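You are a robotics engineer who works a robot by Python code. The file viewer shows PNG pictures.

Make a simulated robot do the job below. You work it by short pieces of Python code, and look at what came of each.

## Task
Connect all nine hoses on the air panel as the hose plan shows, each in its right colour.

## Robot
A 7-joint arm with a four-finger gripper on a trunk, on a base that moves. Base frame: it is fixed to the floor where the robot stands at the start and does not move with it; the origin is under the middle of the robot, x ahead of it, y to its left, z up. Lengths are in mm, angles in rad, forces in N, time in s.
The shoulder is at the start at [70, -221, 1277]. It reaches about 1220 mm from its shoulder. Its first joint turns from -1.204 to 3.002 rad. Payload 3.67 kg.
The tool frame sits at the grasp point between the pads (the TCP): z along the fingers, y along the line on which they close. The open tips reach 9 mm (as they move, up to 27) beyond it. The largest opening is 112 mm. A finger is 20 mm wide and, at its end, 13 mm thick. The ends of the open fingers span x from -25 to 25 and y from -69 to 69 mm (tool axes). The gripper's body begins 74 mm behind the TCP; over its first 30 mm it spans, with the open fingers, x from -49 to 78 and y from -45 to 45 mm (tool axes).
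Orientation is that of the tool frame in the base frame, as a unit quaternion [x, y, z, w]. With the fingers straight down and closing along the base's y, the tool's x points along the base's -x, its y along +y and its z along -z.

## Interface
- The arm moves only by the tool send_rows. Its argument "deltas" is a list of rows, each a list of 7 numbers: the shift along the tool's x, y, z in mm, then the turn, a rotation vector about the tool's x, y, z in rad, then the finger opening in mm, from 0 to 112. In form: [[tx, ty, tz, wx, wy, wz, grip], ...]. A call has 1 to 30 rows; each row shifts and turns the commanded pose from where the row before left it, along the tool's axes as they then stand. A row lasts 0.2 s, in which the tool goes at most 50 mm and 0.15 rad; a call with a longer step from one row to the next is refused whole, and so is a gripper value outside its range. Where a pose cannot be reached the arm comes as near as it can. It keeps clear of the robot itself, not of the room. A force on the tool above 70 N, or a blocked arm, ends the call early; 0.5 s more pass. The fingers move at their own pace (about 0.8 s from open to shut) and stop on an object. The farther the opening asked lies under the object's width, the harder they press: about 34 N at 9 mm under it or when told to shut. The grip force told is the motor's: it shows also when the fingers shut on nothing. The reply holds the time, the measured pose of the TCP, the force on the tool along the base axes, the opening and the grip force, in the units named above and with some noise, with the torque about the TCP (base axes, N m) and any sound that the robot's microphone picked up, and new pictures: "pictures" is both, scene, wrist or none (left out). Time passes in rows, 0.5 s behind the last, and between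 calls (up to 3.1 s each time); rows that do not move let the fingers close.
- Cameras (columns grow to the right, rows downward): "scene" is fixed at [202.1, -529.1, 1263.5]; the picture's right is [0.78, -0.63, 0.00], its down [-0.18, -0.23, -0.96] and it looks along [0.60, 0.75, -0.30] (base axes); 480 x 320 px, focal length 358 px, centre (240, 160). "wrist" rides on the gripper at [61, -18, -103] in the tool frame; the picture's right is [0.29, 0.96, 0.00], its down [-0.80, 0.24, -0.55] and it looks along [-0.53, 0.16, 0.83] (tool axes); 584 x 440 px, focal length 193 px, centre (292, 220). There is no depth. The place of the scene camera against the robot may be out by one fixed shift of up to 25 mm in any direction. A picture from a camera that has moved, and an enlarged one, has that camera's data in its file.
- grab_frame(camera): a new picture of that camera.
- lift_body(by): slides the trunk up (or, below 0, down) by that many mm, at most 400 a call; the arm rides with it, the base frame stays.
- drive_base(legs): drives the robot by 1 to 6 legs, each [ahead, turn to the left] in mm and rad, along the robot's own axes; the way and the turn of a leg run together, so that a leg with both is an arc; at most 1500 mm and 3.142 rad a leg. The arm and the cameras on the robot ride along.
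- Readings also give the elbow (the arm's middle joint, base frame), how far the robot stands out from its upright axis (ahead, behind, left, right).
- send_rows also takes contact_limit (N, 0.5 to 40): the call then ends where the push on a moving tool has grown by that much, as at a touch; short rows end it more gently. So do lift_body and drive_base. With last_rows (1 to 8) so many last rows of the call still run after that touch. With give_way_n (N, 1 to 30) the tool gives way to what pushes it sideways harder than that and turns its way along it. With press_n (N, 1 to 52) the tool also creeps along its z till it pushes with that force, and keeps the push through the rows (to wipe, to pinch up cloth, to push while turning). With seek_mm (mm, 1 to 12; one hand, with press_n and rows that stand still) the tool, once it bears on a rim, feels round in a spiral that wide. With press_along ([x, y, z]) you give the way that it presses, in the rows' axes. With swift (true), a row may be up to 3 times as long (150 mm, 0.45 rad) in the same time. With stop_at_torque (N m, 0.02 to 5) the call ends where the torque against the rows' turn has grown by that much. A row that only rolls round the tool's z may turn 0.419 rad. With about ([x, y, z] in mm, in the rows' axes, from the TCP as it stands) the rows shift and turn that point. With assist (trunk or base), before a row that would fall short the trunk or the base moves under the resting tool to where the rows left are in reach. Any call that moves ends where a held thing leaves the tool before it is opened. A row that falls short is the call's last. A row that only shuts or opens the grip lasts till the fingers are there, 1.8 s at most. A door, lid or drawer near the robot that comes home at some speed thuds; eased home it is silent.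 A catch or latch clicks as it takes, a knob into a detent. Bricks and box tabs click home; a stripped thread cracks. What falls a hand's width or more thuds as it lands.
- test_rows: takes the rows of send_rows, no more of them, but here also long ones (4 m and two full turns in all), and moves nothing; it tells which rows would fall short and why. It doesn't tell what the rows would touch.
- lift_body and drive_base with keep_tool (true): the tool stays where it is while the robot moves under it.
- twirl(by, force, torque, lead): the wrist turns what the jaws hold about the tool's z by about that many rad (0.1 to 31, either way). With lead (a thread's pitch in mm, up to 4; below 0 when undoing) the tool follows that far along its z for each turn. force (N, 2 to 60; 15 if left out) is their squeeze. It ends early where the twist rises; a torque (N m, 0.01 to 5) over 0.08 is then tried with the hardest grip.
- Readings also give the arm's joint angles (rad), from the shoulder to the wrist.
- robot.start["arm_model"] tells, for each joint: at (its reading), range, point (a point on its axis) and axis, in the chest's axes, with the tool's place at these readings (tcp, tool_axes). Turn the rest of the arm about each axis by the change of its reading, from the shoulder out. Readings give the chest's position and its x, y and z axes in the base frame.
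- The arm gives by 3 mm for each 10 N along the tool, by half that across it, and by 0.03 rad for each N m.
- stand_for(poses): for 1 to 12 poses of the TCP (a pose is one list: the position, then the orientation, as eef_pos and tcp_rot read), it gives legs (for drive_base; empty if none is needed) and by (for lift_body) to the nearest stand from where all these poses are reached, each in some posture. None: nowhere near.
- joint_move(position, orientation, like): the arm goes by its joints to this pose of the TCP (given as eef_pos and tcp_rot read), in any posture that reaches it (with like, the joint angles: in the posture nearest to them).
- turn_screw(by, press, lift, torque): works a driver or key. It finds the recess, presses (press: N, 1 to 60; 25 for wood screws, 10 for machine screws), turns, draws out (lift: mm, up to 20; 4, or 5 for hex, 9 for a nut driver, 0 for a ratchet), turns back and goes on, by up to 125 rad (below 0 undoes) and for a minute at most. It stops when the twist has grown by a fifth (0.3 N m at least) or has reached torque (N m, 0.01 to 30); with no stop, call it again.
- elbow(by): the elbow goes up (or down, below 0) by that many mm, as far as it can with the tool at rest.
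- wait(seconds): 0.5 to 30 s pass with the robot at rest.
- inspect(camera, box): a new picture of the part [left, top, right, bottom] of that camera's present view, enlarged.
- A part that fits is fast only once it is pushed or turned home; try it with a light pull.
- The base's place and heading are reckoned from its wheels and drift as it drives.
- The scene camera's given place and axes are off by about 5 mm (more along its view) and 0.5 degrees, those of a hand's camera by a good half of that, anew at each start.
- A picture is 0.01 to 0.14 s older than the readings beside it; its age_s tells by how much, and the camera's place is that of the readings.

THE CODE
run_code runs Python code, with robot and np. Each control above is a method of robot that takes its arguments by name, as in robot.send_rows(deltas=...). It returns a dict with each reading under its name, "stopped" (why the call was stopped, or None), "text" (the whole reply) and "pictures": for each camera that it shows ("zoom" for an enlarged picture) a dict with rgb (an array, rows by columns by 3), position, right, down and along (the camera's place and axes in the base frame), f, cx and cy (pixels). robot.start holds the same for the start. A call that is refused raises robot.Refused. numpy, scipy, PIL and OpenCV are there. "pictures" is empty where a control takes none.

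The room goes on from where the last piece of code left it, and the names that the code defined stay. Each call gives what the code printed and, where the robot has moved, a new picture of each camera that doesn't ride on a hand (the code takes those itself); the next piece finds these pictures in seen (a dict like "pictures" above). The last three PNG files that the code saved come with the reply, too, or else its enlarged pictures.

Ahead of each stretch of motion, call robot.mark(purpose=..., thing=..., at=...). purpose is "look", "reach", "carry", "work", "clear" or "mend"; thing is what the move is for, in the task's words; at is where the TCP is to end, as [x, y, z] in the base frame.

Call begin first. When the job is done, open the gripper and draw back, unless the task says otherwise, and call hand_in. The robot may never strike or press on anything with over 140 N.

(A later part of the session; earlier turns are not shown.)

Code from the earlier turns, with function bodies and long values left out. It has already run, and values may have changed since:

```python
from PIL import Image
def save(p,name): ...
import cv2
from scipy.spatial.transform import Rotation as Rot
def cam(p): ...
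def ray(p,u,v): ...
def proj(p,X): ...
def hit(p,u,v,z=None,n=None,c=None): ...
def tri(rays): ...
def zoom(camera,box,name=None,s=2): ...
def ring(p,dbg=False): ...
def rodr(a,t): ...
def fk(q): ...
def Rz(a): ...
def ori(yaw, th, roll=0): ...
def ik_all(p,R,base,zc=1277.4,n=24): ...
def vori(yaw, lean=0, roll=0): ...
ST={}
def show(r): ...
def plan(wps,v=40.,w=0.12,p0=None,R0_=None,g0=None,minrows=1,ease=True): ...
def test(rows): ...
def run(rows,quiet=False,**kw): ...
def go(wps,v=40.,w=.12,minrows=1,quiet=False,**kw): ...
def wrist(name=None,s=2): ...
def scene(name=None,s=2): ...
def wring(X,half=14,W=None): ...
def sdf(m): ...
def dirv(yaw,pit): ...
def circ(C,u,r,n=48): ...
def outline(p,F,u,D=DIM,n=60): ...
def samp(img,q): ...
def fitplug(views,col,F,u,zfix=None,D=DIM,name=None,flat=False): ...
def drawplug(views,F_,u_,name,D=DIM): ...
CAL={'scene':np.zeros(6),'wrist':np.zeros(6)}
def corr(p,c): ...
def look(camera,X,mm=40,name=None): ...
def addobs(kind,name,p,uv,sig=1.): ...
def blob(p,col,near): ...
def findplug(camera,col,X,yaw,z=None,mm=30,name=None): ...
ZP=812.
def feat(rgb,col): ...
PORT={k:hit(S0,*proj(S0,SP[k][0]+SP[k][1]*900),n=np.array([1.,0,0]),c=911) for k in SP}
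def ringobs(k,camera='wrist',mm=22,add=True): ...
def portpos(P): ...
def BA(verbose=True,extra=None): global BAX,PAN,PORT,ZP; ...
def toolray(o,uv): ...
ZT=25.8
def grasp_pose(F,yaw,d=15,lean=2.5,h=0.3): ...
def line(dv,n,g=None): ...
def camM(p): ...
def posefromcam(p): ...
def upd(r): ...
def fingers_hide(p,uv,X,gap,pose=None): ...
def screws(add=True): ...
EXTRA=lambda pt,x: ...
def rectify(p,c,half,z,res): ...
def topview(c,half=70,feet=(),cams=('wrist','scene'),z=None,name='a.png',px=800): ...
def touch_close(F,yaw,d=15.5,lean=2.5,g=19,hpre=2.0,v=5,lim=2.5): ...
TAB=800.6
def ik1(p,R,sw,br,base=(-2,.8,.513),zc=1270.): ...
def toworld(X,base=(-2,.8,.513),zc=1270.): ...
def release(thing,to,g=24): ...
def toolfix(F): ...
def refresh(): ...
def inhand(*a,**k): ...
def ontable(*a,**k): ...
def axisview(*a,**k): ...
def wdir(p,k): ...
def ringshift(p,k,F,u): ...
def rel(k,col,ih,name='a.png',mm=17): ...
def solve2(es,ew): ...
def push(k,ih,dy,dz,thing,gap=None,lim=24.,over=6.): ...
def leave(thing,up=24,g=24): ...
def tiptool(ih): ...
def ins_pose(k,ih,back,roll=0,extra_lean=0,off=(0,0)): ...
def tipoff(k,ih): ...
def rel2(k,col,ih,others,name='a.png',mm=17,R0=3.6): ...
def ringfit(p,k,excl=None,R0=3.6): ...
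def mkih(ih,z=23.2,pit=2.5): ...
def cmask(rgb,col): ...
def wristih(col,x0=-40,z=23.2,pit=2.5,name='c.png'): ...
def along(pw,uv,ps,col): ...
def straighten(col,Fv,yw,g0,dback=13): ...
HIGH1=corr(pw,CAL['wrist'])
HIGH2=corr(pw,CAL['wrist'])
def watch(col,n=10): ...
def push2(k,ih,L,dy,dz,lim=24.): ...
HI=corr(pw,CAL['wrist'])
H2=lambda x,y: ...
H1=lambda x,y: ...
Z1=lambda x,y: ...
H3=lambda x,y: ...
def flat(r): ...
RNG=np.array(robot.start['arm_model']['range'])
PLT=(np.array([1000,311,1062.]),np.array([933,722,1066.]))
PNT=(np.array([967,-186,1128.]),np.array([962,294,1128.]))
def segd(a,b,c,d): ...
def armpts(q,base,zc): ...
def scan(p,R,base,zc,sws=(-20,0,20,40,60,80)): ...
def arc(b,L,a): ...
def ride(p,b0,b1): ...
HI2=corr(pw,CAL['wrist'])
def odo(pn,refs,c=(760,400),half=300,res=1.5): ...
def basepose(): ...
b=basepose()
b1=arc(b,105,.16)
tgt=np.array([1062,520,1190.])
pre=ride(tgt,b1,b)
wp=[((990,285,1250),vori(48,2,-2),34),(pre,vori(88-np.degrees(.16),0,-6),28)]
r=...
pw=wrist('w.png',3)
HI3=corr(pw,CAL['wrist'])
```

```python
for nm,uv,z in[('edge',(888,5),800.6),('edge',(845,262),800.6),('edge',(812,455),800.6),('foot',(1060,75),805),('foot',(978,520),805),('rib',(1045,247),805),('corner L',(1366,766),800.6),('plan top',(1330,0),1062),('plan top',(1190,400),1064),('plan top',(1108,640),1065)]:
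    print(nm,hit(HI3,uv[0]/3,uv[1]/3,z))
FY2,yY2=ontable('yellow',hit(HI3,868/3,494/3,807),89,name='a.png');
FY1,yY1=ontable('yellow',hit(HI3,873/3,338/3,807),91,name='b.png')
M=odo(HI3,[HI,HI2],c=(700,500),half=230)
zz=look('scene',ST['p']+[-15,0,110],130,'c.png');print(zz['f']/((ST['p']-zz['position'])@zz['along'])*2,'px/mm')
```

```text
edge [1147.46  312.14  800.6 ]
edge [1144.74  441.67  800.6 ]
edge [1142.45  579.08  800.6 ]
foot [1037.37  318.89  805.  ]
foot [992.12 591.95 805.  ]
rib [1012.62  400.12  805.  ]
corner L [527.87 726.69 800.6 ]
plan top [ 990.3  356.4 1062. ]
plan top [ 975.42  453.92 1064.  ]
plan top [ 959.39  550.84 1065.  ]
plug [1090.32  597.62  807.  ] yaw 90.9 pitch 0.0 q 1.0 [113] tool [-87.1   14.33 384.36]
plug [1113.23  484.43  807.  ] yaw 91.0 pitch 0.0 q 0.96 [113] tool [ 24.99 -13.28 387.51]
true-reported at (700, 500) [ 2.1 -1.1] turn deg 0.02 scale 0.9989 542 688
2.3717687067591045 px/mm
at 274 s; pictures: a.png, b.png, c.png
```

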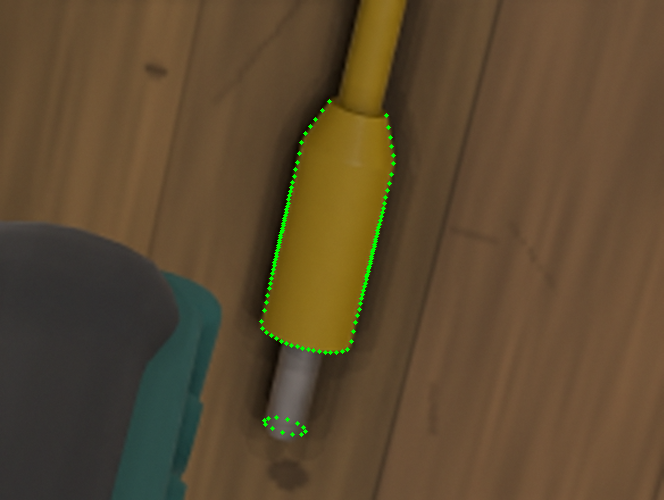

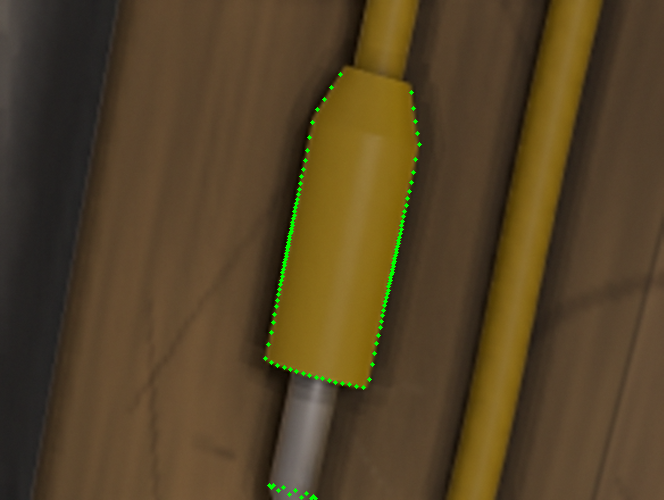

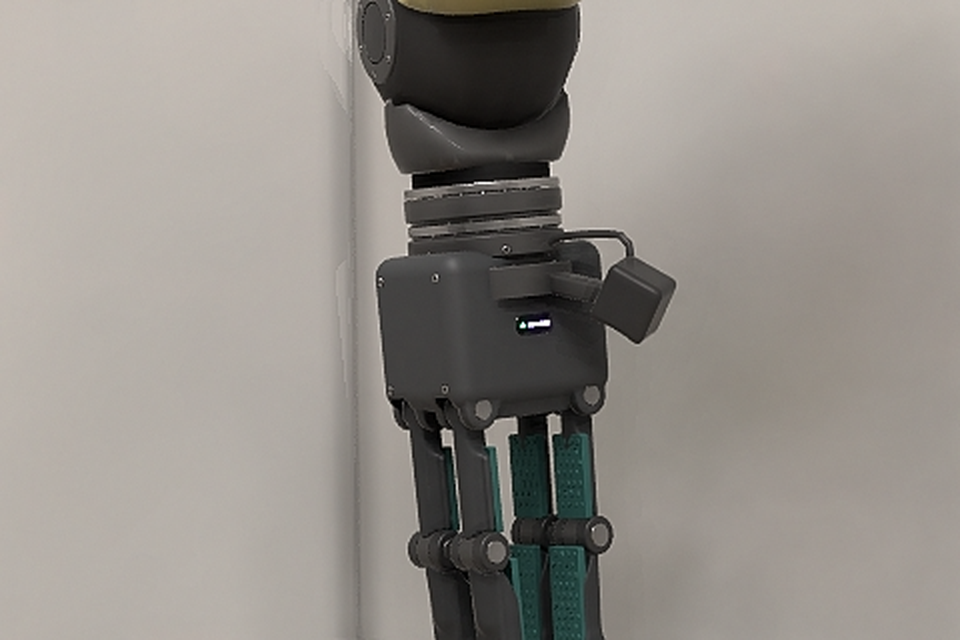

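```python
def armnow():
    q=np.array(ST['r']['joint angles']);b=basepose();zc=ST['r']['chest position'][2];ps=armpts(q,b,zc)
    S,E,W=ps[1],ps[3],ps[5];u=(W-S)/np.linalg.norm(W-S);up=np.array([0,0,1.])-u*u[2];up/=np.linalg.norm(up);rt=np.cross(u,up)
    sw=np.degrees(np.arctan2((E-S)@rt,(E-S)@up));print('swivel %.0f'%sw,'wrist',W.round(),'forearm axis to plan top %.0f, panel top %.0f'%(segd(ps[4],W,*PLT),segd(ps[4],W,*PNT)));return sw
def diffsim(wps,v=38):
    q=np.array(ST['r']['joint angles']);b=basepose();zc=ST['r']['chest position'][2];Rb=Rz(b[2]);o=np.array([b[0],b[1],zc])
    P,Rr,_,_=fk(q);out=[]
    for row in plan(wps,v=v):
        P=P+Rr@np.array(row[:3]);Rr=Rr@Rot.from_rotvec(row[3:6]).as_matrix()
        for it in range(6):
            p,R_,ps,ax=fk(q);J=np.vstack([np.cross(ax,p-ps).T/300,ax.T]);e=np.r_[(P-p)/300,Rot.from_matrix(Rr@R_.T).as_rotvec()]
            q=q+J.T@np.linalg.solve(J@J.T+1e-4*np.eye(6),e)
        ps=armpts(q,b,zc);out.append((q.copy(),min(segd(ps[4],ps[5],*PLT),segd(ps[4],ps[5],*PNT)),np.minimum(q-RNG[:,0],RNG[:,1]-q).min()))
    print('end q',out[-1][0].round(2),'min forearm clearance %.0f'%min(o[1] for o in out),'min joint margin %.2f'%min(o[2] for o in out),'q6 range',np.round([min(o[0][5] for o in out),max(o[0][5] for o in out)],2));return out
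armnow()
_gp0=grasp_pose
def grasp_roll(F,yaw,d,lean,roll,h):
    R=vori(yaw,lean,roll);u=dirv(np.radians(yaw),0)
    zt=23.2+15*abs(np.sin(np.radians(roll)))-(2.5-lean)*0.65
    return np.array([F[0],F[1],ZP+h])-R@np.array([-25-d,0,zt]),R
print(grasp_roll(FY2,yY2,15,2.5,0,0)[0],grasp_pose(FY2,yY2,15,2.5,0)[0])
gp,gR=grasp_roll(FY2,yY2,15,2,-3,28)
wp=[((1076,545,1060),vori(90,1,-4),26),(gp,gR,26)]
test(plan(wp,v=32));o=diffsim(wp)
```

```text
swivel 45 wrist [1037.  510. 1413.] forearm axis to plan top 356, panel top 362
[1090.94  556.65  828.43] [1090.95  556.52  827.47]
every row is in reach
end q [ 1.79  0.73  0.44  1.34 -1.07 -0.66 -0.33] min forearm clearance 112 min joint margin 0.53 q6 range [-1.   -0.66]
at 274 s; pictures: scene
```

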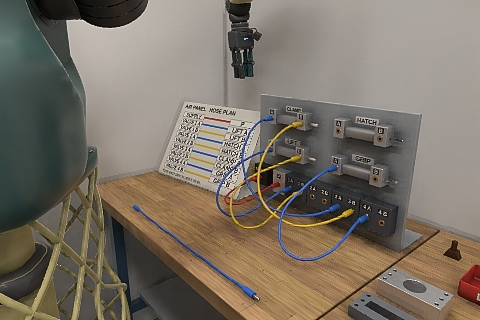

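```python
r=go(wp,v=32);armnow()
F,yaw=ontable('yellow',FY2,yY2,name='a.png');pw=wrist('w.png');scene('s.png')
```

```text
{'stopped': None, 'clock': 277.9, 'eef_pos': [1092.7, 556.7, 857.3], 'force': [-1.0, 0.0, 0.1], 'ft_torque': [0.02, 0.03, 0.01], 'finger_gap': 26.8, 'grasp_force': 0.1, 'joint angles': [1.792, 0.726, 0.433, 1.333, -1.052, -0.651, -0.351], 'elbow': [930.7, 256.7, 1432.2]}
["joints allow a turn about the tool's z of: [4.712, -2.618]"]
pos err [ 3.2   1.15 -0.84] rot err [0.1  0.03 0.16]
swivel 35 wrist [1081.  545. 1078.] forearm axis to plan top 113, panel top 180
plug [1090.48  597.45  807.  ] yaw 90.8 pitch 0.0 q 1.0 [111] tool [-37.69   4.35  50.64]
at 278 s; pictures: scene, a.png, w.png, s.png
```

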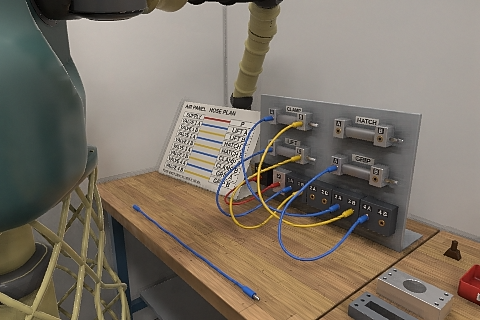

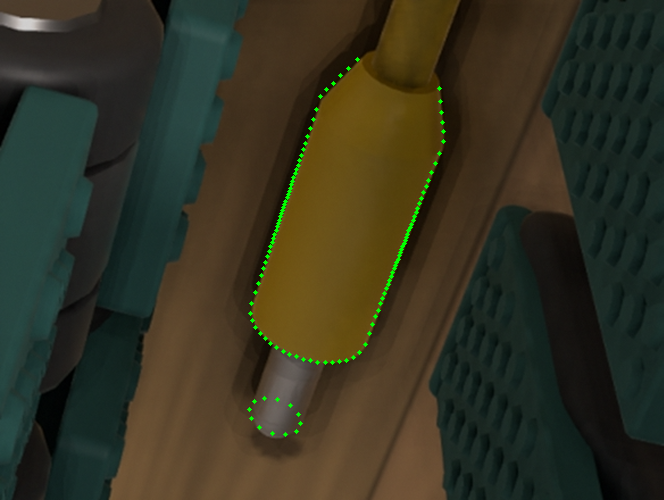

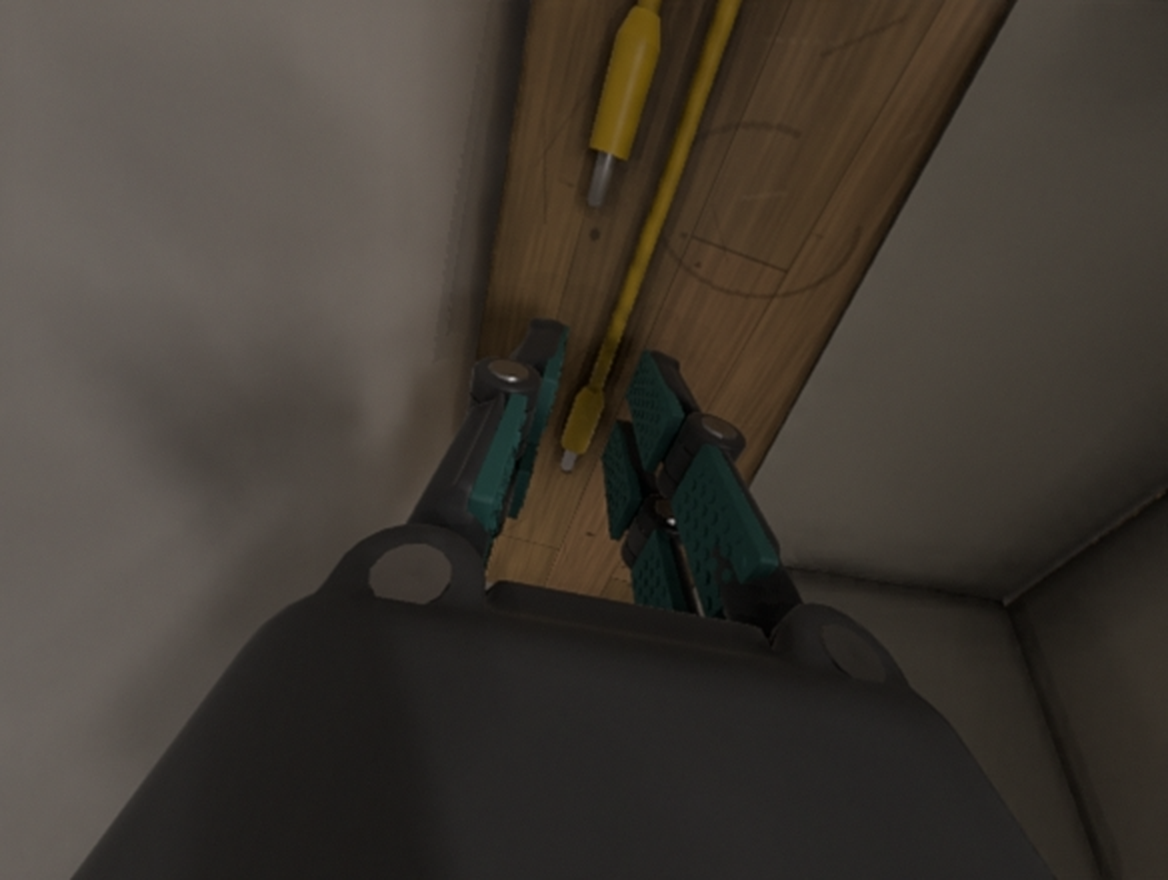

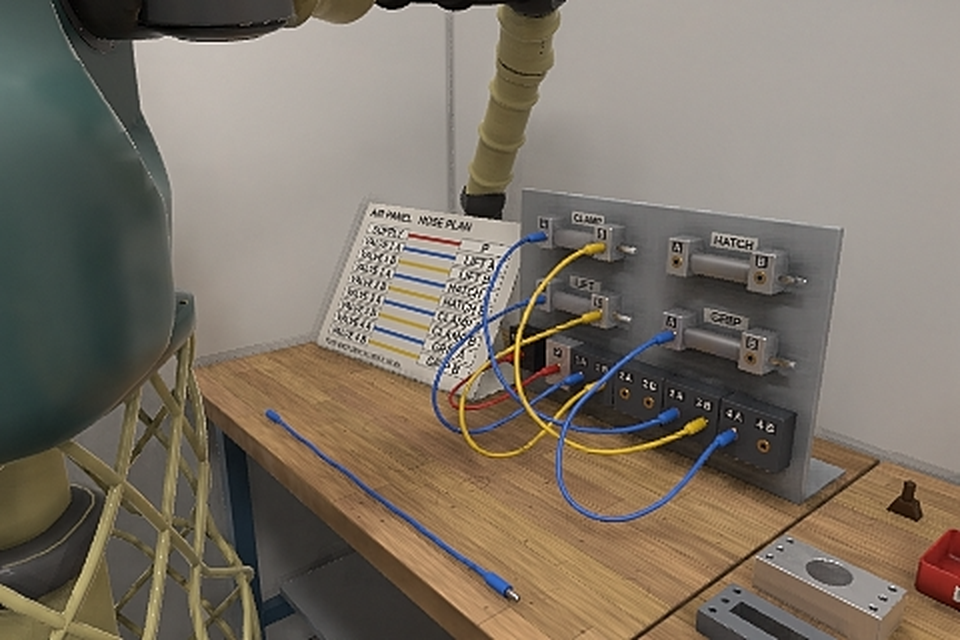

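```python
def touch_close2(F,yaw,d,lean,roll,g=19,hpre=2.0,v=5,lim=2.5):
    gp,gR=grasp_roll(F,yaw,d,lean,roll,hpre-0.8)
    rows=plan([(gp,gR,g)],v=v,ease=False)
    dz=gR.T@np.array([0,0,-1.])
    rows+=[[*map(float,dz*1.0),0,0,0,float(g)] for _ in range(int(hpre+3))]
    rows+=[[*map(float,dz*.2),0,0,0,12.],[*map(float,dz*.2),0,0,0,2.],[0,0,0,0,0,0,2.]]
    r=run(rows,contact_limit=lim,last_rows=3);print('vs plan',ST['p']-grasp_roll(F,yaw,d,lean,roll,0)[0]);return r
r=touch_close2(toolfix(F),yaw,14.,2.,-2.,g=20)
print('plug in tool by table',ST['R'].T@(F-ST['p']))
IH=wristih('yellow',pit=2.0,z=23.4)
```

```text
{'stopped': None, 'clock': 281.4, 'eef_pos': [1086.5, 554.3, 827.7], 'force': [-0.3, -1.3, 1.8], 'ft_torque': [0.01, 0.0, -0.03], 'finger_gap': 13.1, 'grasp_force': 31.1, 'joint angles': [1.747, 0.723, 0.454, 1.311, -1.037, -0.642, -0.36], 'elbow': [935.0, 258.6, 1407.3]}
["joints allow a turn about the tool's z of: [4.712, -2.618]", 'a touch in row 9; it went on from row 12']
vs plan [-3.21 -2.26  0.84]
plug in tool by table [-41.14  -3.89  24.53]
in hand [-40.57  -0.83]
at 281 s; pictures: scene, c.png
```

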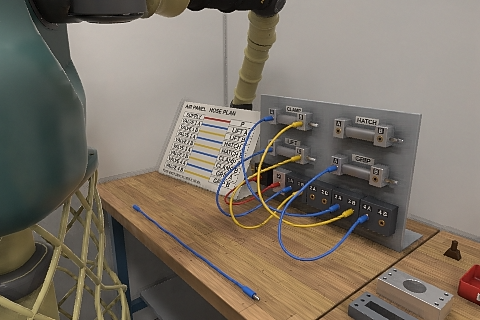

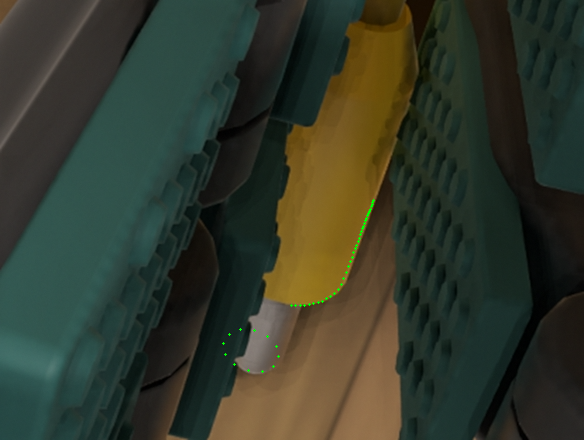

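```python
IH=np.array([-41.0,24.0,2.0,-0.7,0,0,0]);p0=ST['p'].copy()
wp=[(p0+[-1,-3,40],None,None),((1078,540,1100),vori(88,2,-3),None),((1072,545,1380),vori(80,6,-5),None),((1065,555,1600),vori(68,12,-6),None),((1045,562,1705),vori(55,16,-4),None)]
rows=plan(wp,v=38);print(len(rows));test(rows);o=diffsim(wp)
```

```text
25
every row is in reach
end q [ 2.78  0.55  0.42  1.14 -0.75 -1.52  0.08] min forearm clearance 106 min joint margin 0.18 q6 range [-1.52 -0.65]
at 281 s; pictures: scene
```

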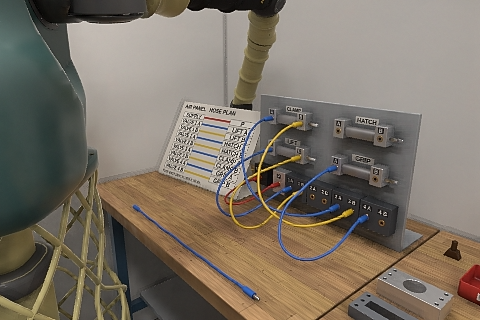

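```python
sp=robot.start['pictures']
for k,p in sp.items():
    print(k,p['position'],p['along'])
for nm,p in[('start',sp['wrist']),('scene',sp['scene']),('H1',HIGH1),('H2',HIGH2),('HI',HI),('HI3',HI3)]:
    H,W=p['rgb'].shape[:2];out=[]
    for u,v in[(0,0),(W-1,0),(0,H-1),(W-1,H-1)]:
        o,d=ray(p,u,v)
        if d[0]>0.05: out.append((o+d*(1155-o[0])/d[0]).round().tolist())
    print(nm,out)
Image.fromarray(sp['wrist']['rgb']).resize((1168,880)).save('a.png')
```

```text
scene [ 202.1 -529.1 1263.5] [ 0.6   0.75 -0.3 ]
wrist [ 361.2  314.3 1353. ] [ 0.53  0.16 -0.83]
start [[1155.0, -117.0, 1265.0], [1155.0, 1802.0, 1190.0]]
scene [[1155.0, 7154.0, 2065.0], [1155.0, -188.0, 1368.0], [1155.0, -323.0, 602.0]]
H1 [[1155.0, 46.0, 935.0], [1155.0, 578.0, 1426.0]]
H2 [[1155.0, -2691.0, -937.0], [1155.0, -330.0, 1430.0], [1155.0, 867.0, 1370.0]]
HI [[1155.0, -280.0, 862.0], [1155.0, 201.0, 1376.0], [1155.0, 4597.0, 1048.0]]
HI3 [[1155.0, 446.0, 1232.0], [1155.0, 589.0, 1290.0]]
at 281 s; pictures: a.png
```

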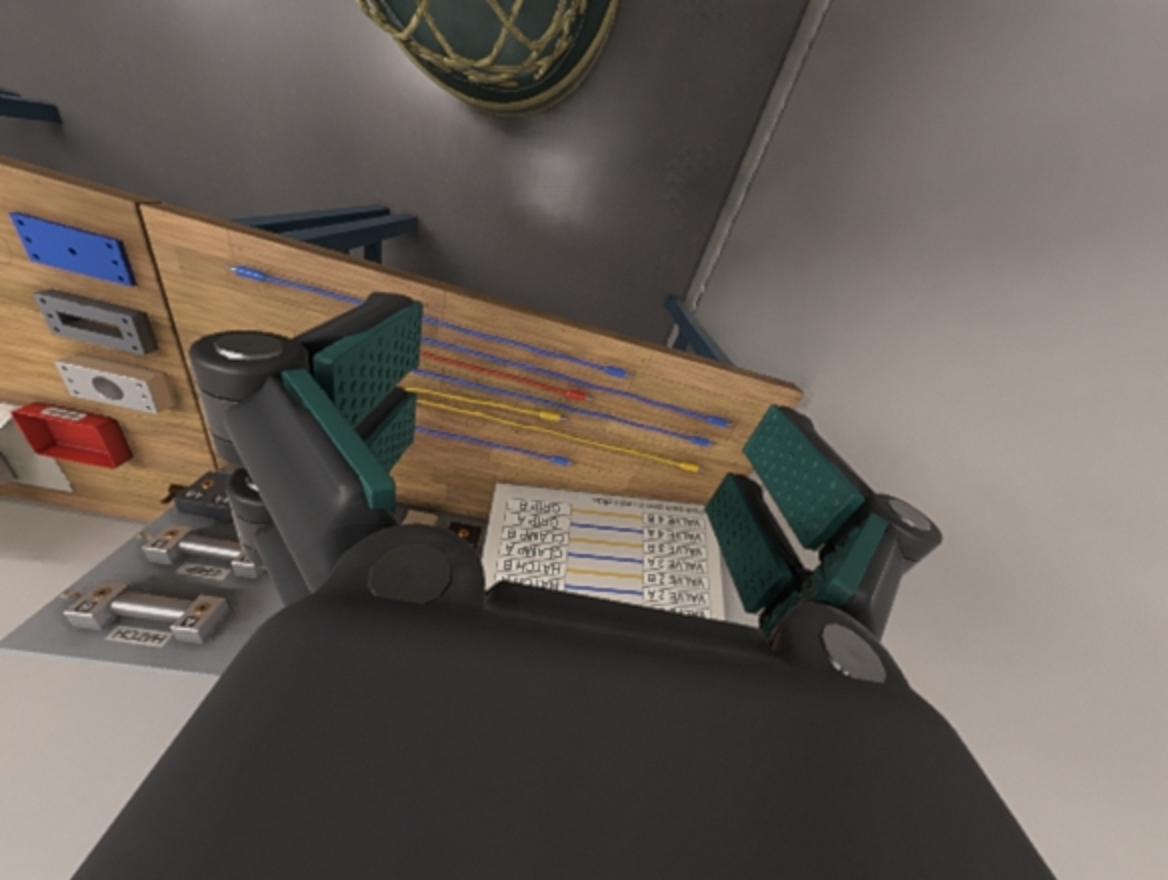

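```python
robot.mark(purpose='carry',thing='yellow hose for 4B - GRIP B',at=[1045,562,1705])
r=go(wp,v=32);armnow();scene('s.png');pw=wrist('w.png')
```

```text
{'stopped': None, 'clock': 287.7, 'eef_pos': [1044.8, 566.2, 1703.4], 'force': [-0.1, 0.2, -0.1], 'ft_torque': [-0.01, -0.02, 0.01], 'finger_gap': 13.1, 'grasp_force': 31.7, 'joint angles': [2.779, 0.541, 0.417, 1.133, -0.74, -1.527, 0.075], 'elbow': [750.8, 133.2, 1782.3]}
["joints allow a turn about the tool's z of: [3.84, -3.142]"]
pos err [-0.84  5.57 -0.73] rot err [-0.29 -0.14  0.21]
swivel 48 wrist [ 995.  523. 1918.] forearm axis to plan top 802, panel top 728
at 288 s; pictures: scene, s.png, w.png
```

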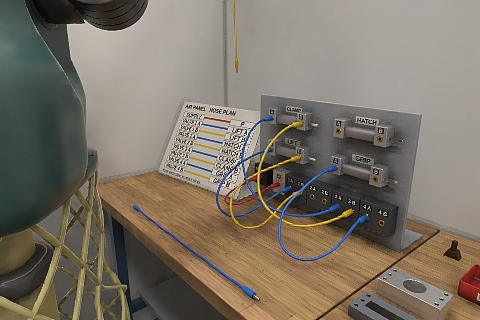

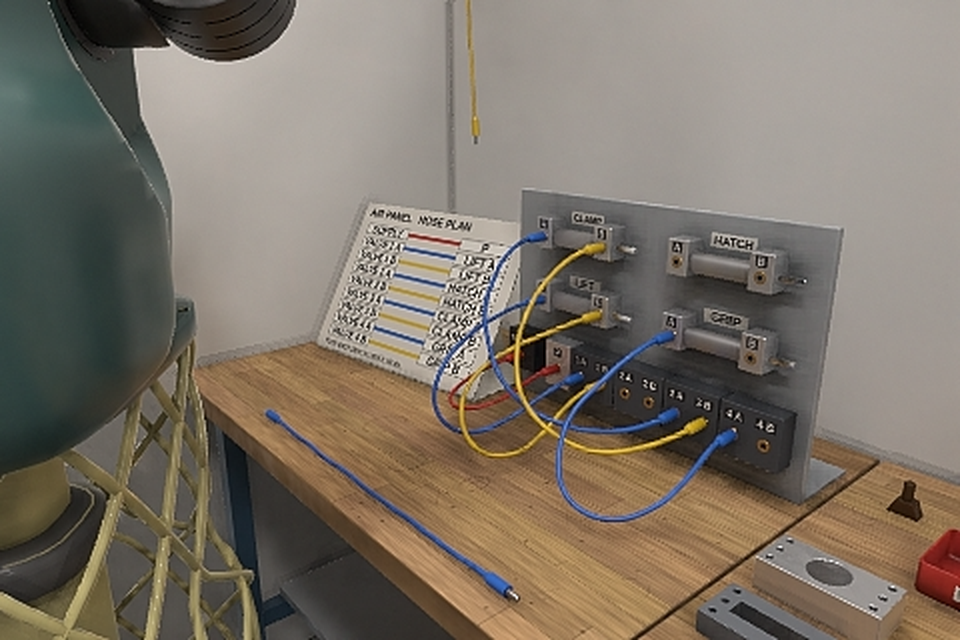

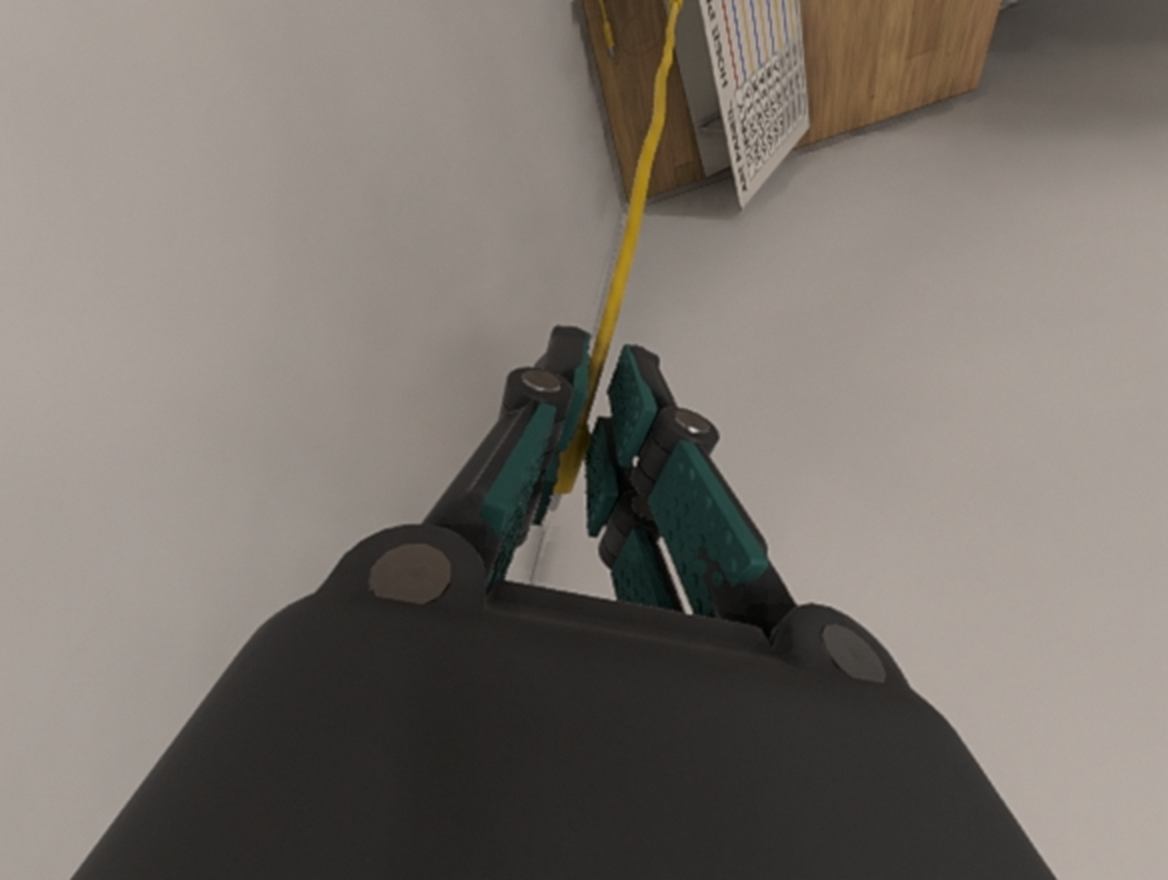

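```python
b=basepose();print(arc(b,-283,-.446),ride(ST['p'],b,arc(b,-283,-.446)))
robot.mark(purpose='carry',thing='yellow hose for 4B - GRIP B',at=[915,-25,1703])
r=upd(robot.drive_base(legs=[[-283,-0.446]]));print(r['text']);scene('s.png');pw=wrist('w.png')
```

```text
(np.float64(2.2631350552152583), np.float64(0.46906573966543874), 0.5149999999999999) [ 918.09  -18.13 1704.27]
clock: 290.8
eef_pos: [917.3, -11.5, 1703.3]
tcp_rot: [-0.258, 0.956, 0.0, 0.143]
force: [0.7, 0.5, -0.7]
ft_torque: [0.0, -0.01, -0.03]
finger_gap: 13.1
grasp_force: 32.0
joint angles: [2.779, 0.541, 0.414, 1.134, -0.74, -1.524, 0.082]
elbow: [465.7, -279.1, 1783.5]
trunk travel left (down, up): [-818.0, 22.0]
robot x, y, heading: [-0.4, 5.0, 0.522]
stands out: [818.0, 280.0, 300.0, 568.0]
chest position: [0.8, 5.2, 1370.0]
chest axes: [[0.8667, 0.4989, -0.001], [-0.4989, 0.8667, 0.0003], [0.0011, 0.0002, 1.0]]
at 291 s; pictures: scene, s.png, w.png
```

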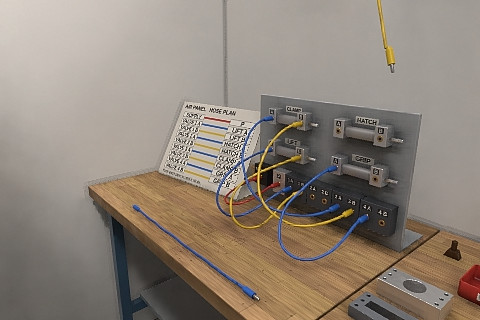

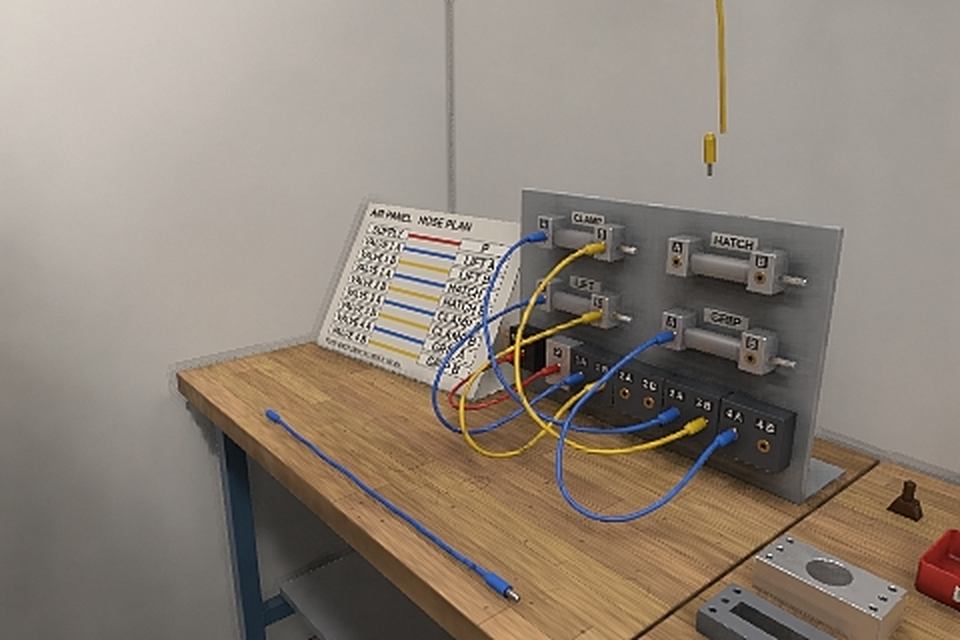

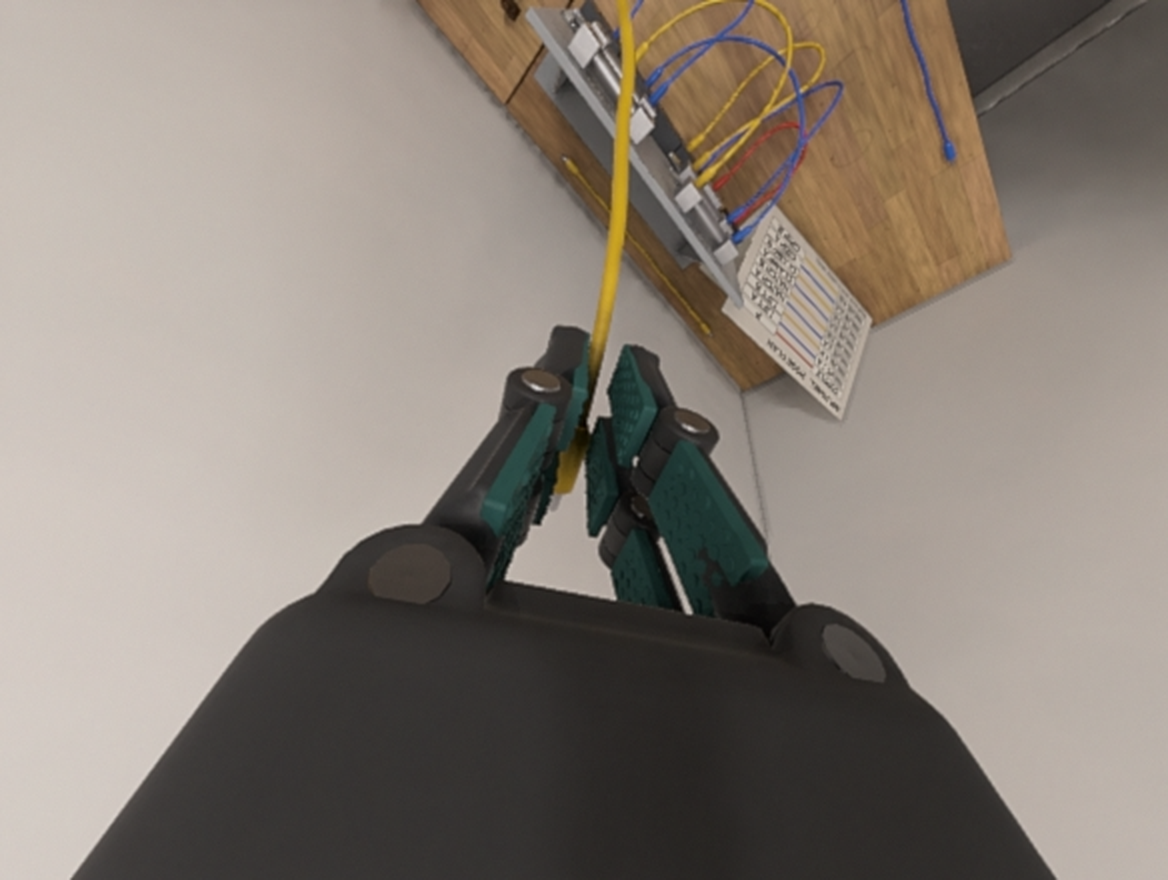

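```python
wp=[((800,150,1665),vori(15,12,-2),None),((728,285,1545),vori(0,8),None),((715,310,1365),vori(-15,4),None)]
test(plan(wp,v=36));o=diffsim(wp)
robot.mark(purpose='carry',thing='yellow hose for 4B - GRIP B',at=[715,310,1365])
r=go(wp,v=36);scene('s.png');pw=wrist('w.png');HI4=corr(pw,CAL['wrist']);M=odo(HI4,[HI,HI2],c=(700,400),half=250)
```

```text
every row is in reach
end q [ 2.61  0.1   0.38  1.65 -0.39 -1.02  1.27] min forearm clearance 532 min joint margin 0.15 q6 range [-1.52 -1.02]
{'stopped': None, 'clock': 298.6, 'eef_pos': [711.1, 307.4, 1366.0], 'force': [0.0, 0.0, 0.1], 'ft_torque': [-0.05, -0.05, 0.01], 'finger_gap': 13.1, 'grasp_force': 32.0, 'joint angles': [2.606, 0.087, 0.372, 1.656, -0.382, -1.004, 1.267], 'elbow': [445.6, -36.6, 1806.2]}
["joints allow a turn about the tool's z of: [1.745, -4.712]"]
pos err [-3.99 -2.08  1.14] rot err [-0.   -0.19  0.21]
true-reported at (700, 400) [ 2.7 -3.5] turn deg -0.34 scale 0.9987 249 365
at 299 s; pictures: scene, s.png, w.png
```

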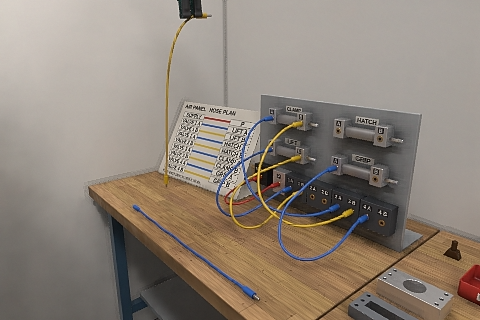

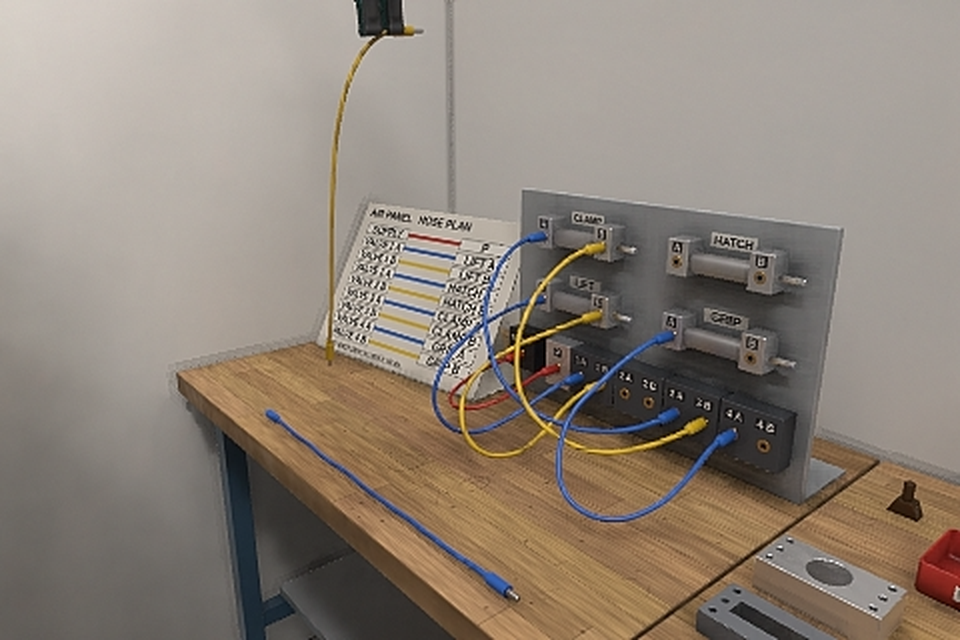

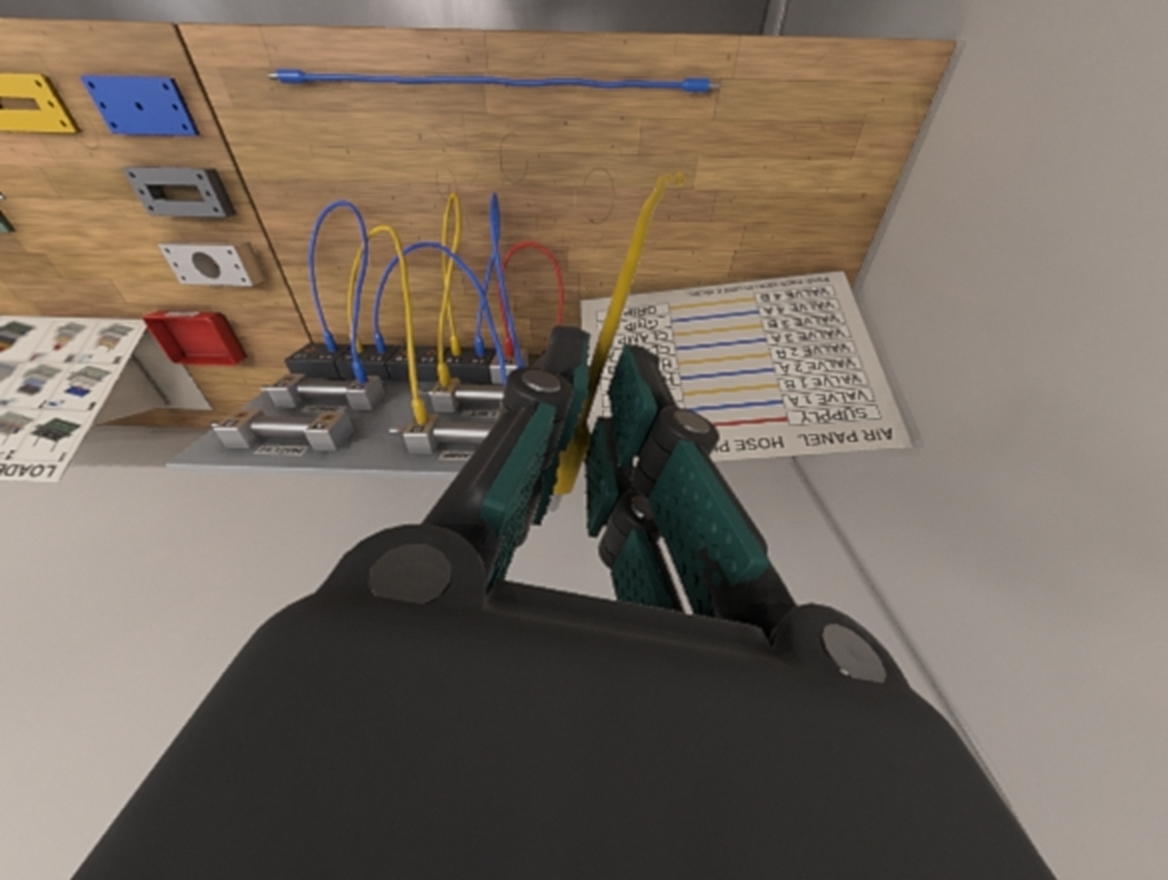

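```python
print(CAL,PAN)
Ft=ST['p']+ST['R']@np.array([IH[0],IH[3],IH[1]])
look('scene',Ft-[15,0,0],35,'a.png');IHb=wristih('yellow',pit=2.0,z=24.0)
```

```text
{'scene': array([-4.62, 11.11, -8.71,  6.68,  7.95,  2.85]), 'wrist': array([-1.63, -2.58, -3.9 , -0.85, -2.69, -0.36])} [ 919.62  126.3   875.23   10.27   82.03   40.     47.04  127.1    82.09 -147.96  109.99   99.99  195.04    0.02    0.02   -0.  ]
in hand [-41.79  -1.35]
at 303 s; pictures: a.png, c.png
```

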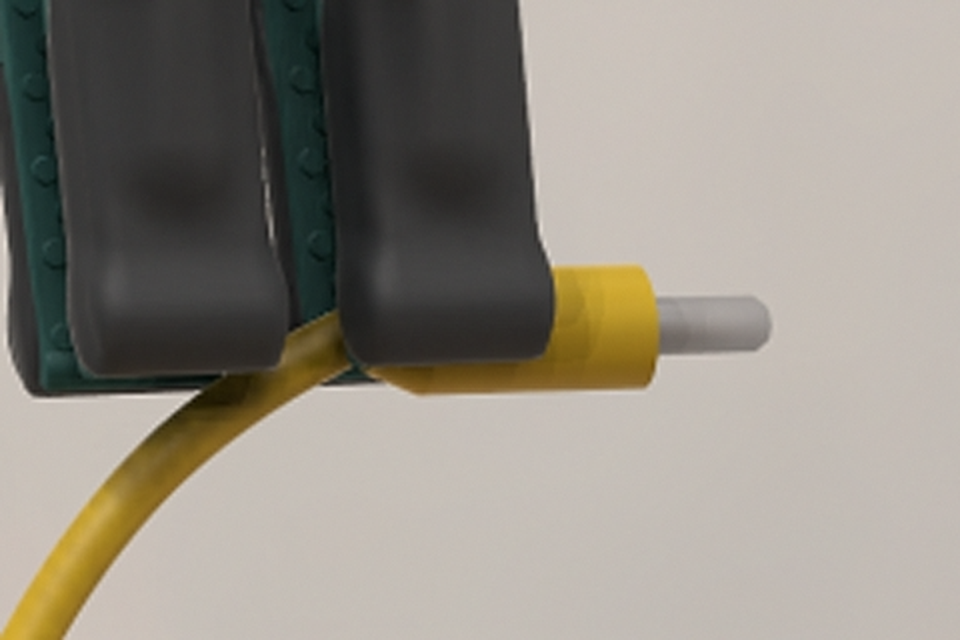

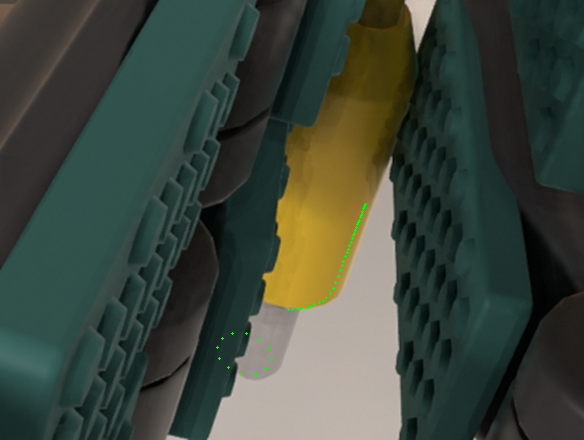

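```python
PORT0={k:v.copy() for k,v in PORT.items()};PAN0=PAN.copy();_corr0=corr
DR={'R':np.eye(3),'t':np.zeros(3)}
def setdrift(M,c):
    th=np.arctan2(M[1,0],M[0,0]);Ri=Rz(-th);c3=np.array([c[0],c[1],0.]);d=np.array([M[0,2],M[1,2],0.])
    DR['R']=Ri;DR['t']=c3-Ri@(c3+d);PAN[3]=PAN0[3]-th*1000;applydrift()
def applydrift():
    for k in PORT0: PORT[k]=DR['R']@PORT0[k]+DR['t']
def corr(p,c):
    q=_corr0(p,c)
    if c is CAL['scene']:
        q['position']=DR['R']@q['position']+DR['t']
        for k in('right','down','along'): q[k]=DR['R']@q[k]
    return q
setdrift(M,(700,400));print(PORT['4B']-PORT0['4B'],ZT)
IH=np.array([-41.2,23.5,1.2,-0.7,0,0,0]);pp,RR=ins_pose('4B',IH,28,roll=6,extra_lean=0.3);print(pp)
wp=[((706,285,1318),vori(-25,3),None),((682,150,1190),vori(-55,2.5),None),((655,0,1060),vori(-70,2.5),None),((665,-140,960),vori(-50,2.5,2),None),((760,-182,912),vori(-10,2,5),None),(pp+[-25,-2,1],RR,None),(pp,RR,None)]
rows=plan(wp,v=34);print(len(rows));test(rows);o=diffsim(wp)
```

```text
[0.62 4.81 0.  ] 25.8
[ 853.41 -157.73  897.51]
29
every row is in reach
end q [ 2.11  0.9   0.1   1.68 -1.01 -0.48  0.68] min forearm clearance 124 min joint margin 0.28 q6 range [-0.98  0.06]
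at 304 s; pictures: scene
```

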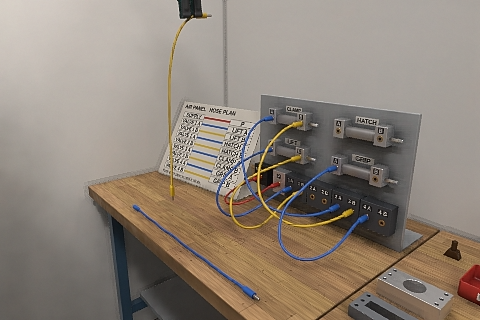

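```python
wp=[((706,285,1318),vori(-25,3),None),((682,150,1190),vori(-55,0,-5),None),((652,0,1060),vori(-70,-2,-14),None),((660,-140,960),vori(-50,-9,-11),None),((760,-182,912),vori(-10,-5,2),None),(pp+[-25,-2,1],RR,None),(pp,RR,None)]
rows=plan(wp,v=34);print(len(rows));test(rows);o=diffsim(wp,34);print(np.array([x[0] for x in o])[::3].round(2))
if max(x[0][5] for x in o)<-0.12:
    robot.mark(purpose='carry',thing='yellow hose plug to valve 4B',at=pp.round().tolist())
    r=go(wp,v=34);scene('s.png');wrist('w.png')
    e=rel2('4B','yellow',IH,['2A','2B'],R0=7)
```

```text
29
every row is in reach
end q [ 2.12  0.84  0.04  1.68 -0.89 -0.43  0.61] min forearm clearance 124 min joint margin 0.36 q6 range [-0.98 -0.36]
[[ 2.6   0.08  0.36  1.68 -0.37 -0.98  1.3 ]
 [ 2.58  0.07  0.25  1.81 -0.31 -0.85  1.51]
 [ 2.57  0.09  0.14  1.94 -0.25 -0.73  1.66]
 [ 2.51  0.15  0.04  2.04 -0.22 -0.63  1.72]
 [ 2.43  0.23 -0.06  2.09 -0.21 -0.55  1.72]
 [ 2.35  0.38 -0.16  2.1  -0.33 -0.46  1.56]
 [ 2.3   0.55 -0.22  2.07 -0.48 -0.41  1.35]
 [ 2.27  0.64 -0.22  2.02 -0.67 -0.36  1.11]
 [ 2.24  0.76 -0.15  1.89 -0.83 -0.39  0.84]
 [ 2.14  0.83  0.02  1.72 -0.91 -0.41  0.63]]
{'stopped': None, 'clock': 309.9, 'eef_pos': [853.1, -159.1, 895.8], 'force': [-0.5, 1.1, -0.4], 'ft_torque': [0.02, 0.0, -0.02], 'finger_gap': 12.9, 'grasp_force': 31.1, 'joint angles': [2.112, 0.852, 0.052, 1.674, -0.895, -0.44, 0.604], 'elbow': [638.8, -333.9, 1523.9]}
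["joints allow a turn about the tool's z of: [4.014, -3.84]"]
pos err [ 0.62 -0.38 -1.25] rot err [ 0.23  0.01 -0.18]
 ring 4B [ 2.7 -0.3] 7.0 
 ring 2A [1.45 0.4 ] 12.0 
 ring 2B [1.55 0.25] 12.0 
 panel shift [ 0.43  2.68 -0.38] sd [0.21 0.29 0.19] res 2.5
  scene px/mm 13.6 predicted off -2.87
  wrist px/mm 18.4 predicted off -3.27
stem off [-12.8   -3.36  -0.87] model [-12.84  -1.18  -1.48]
at 310 s; pictures: scene, s.png, w.png, a.png
```

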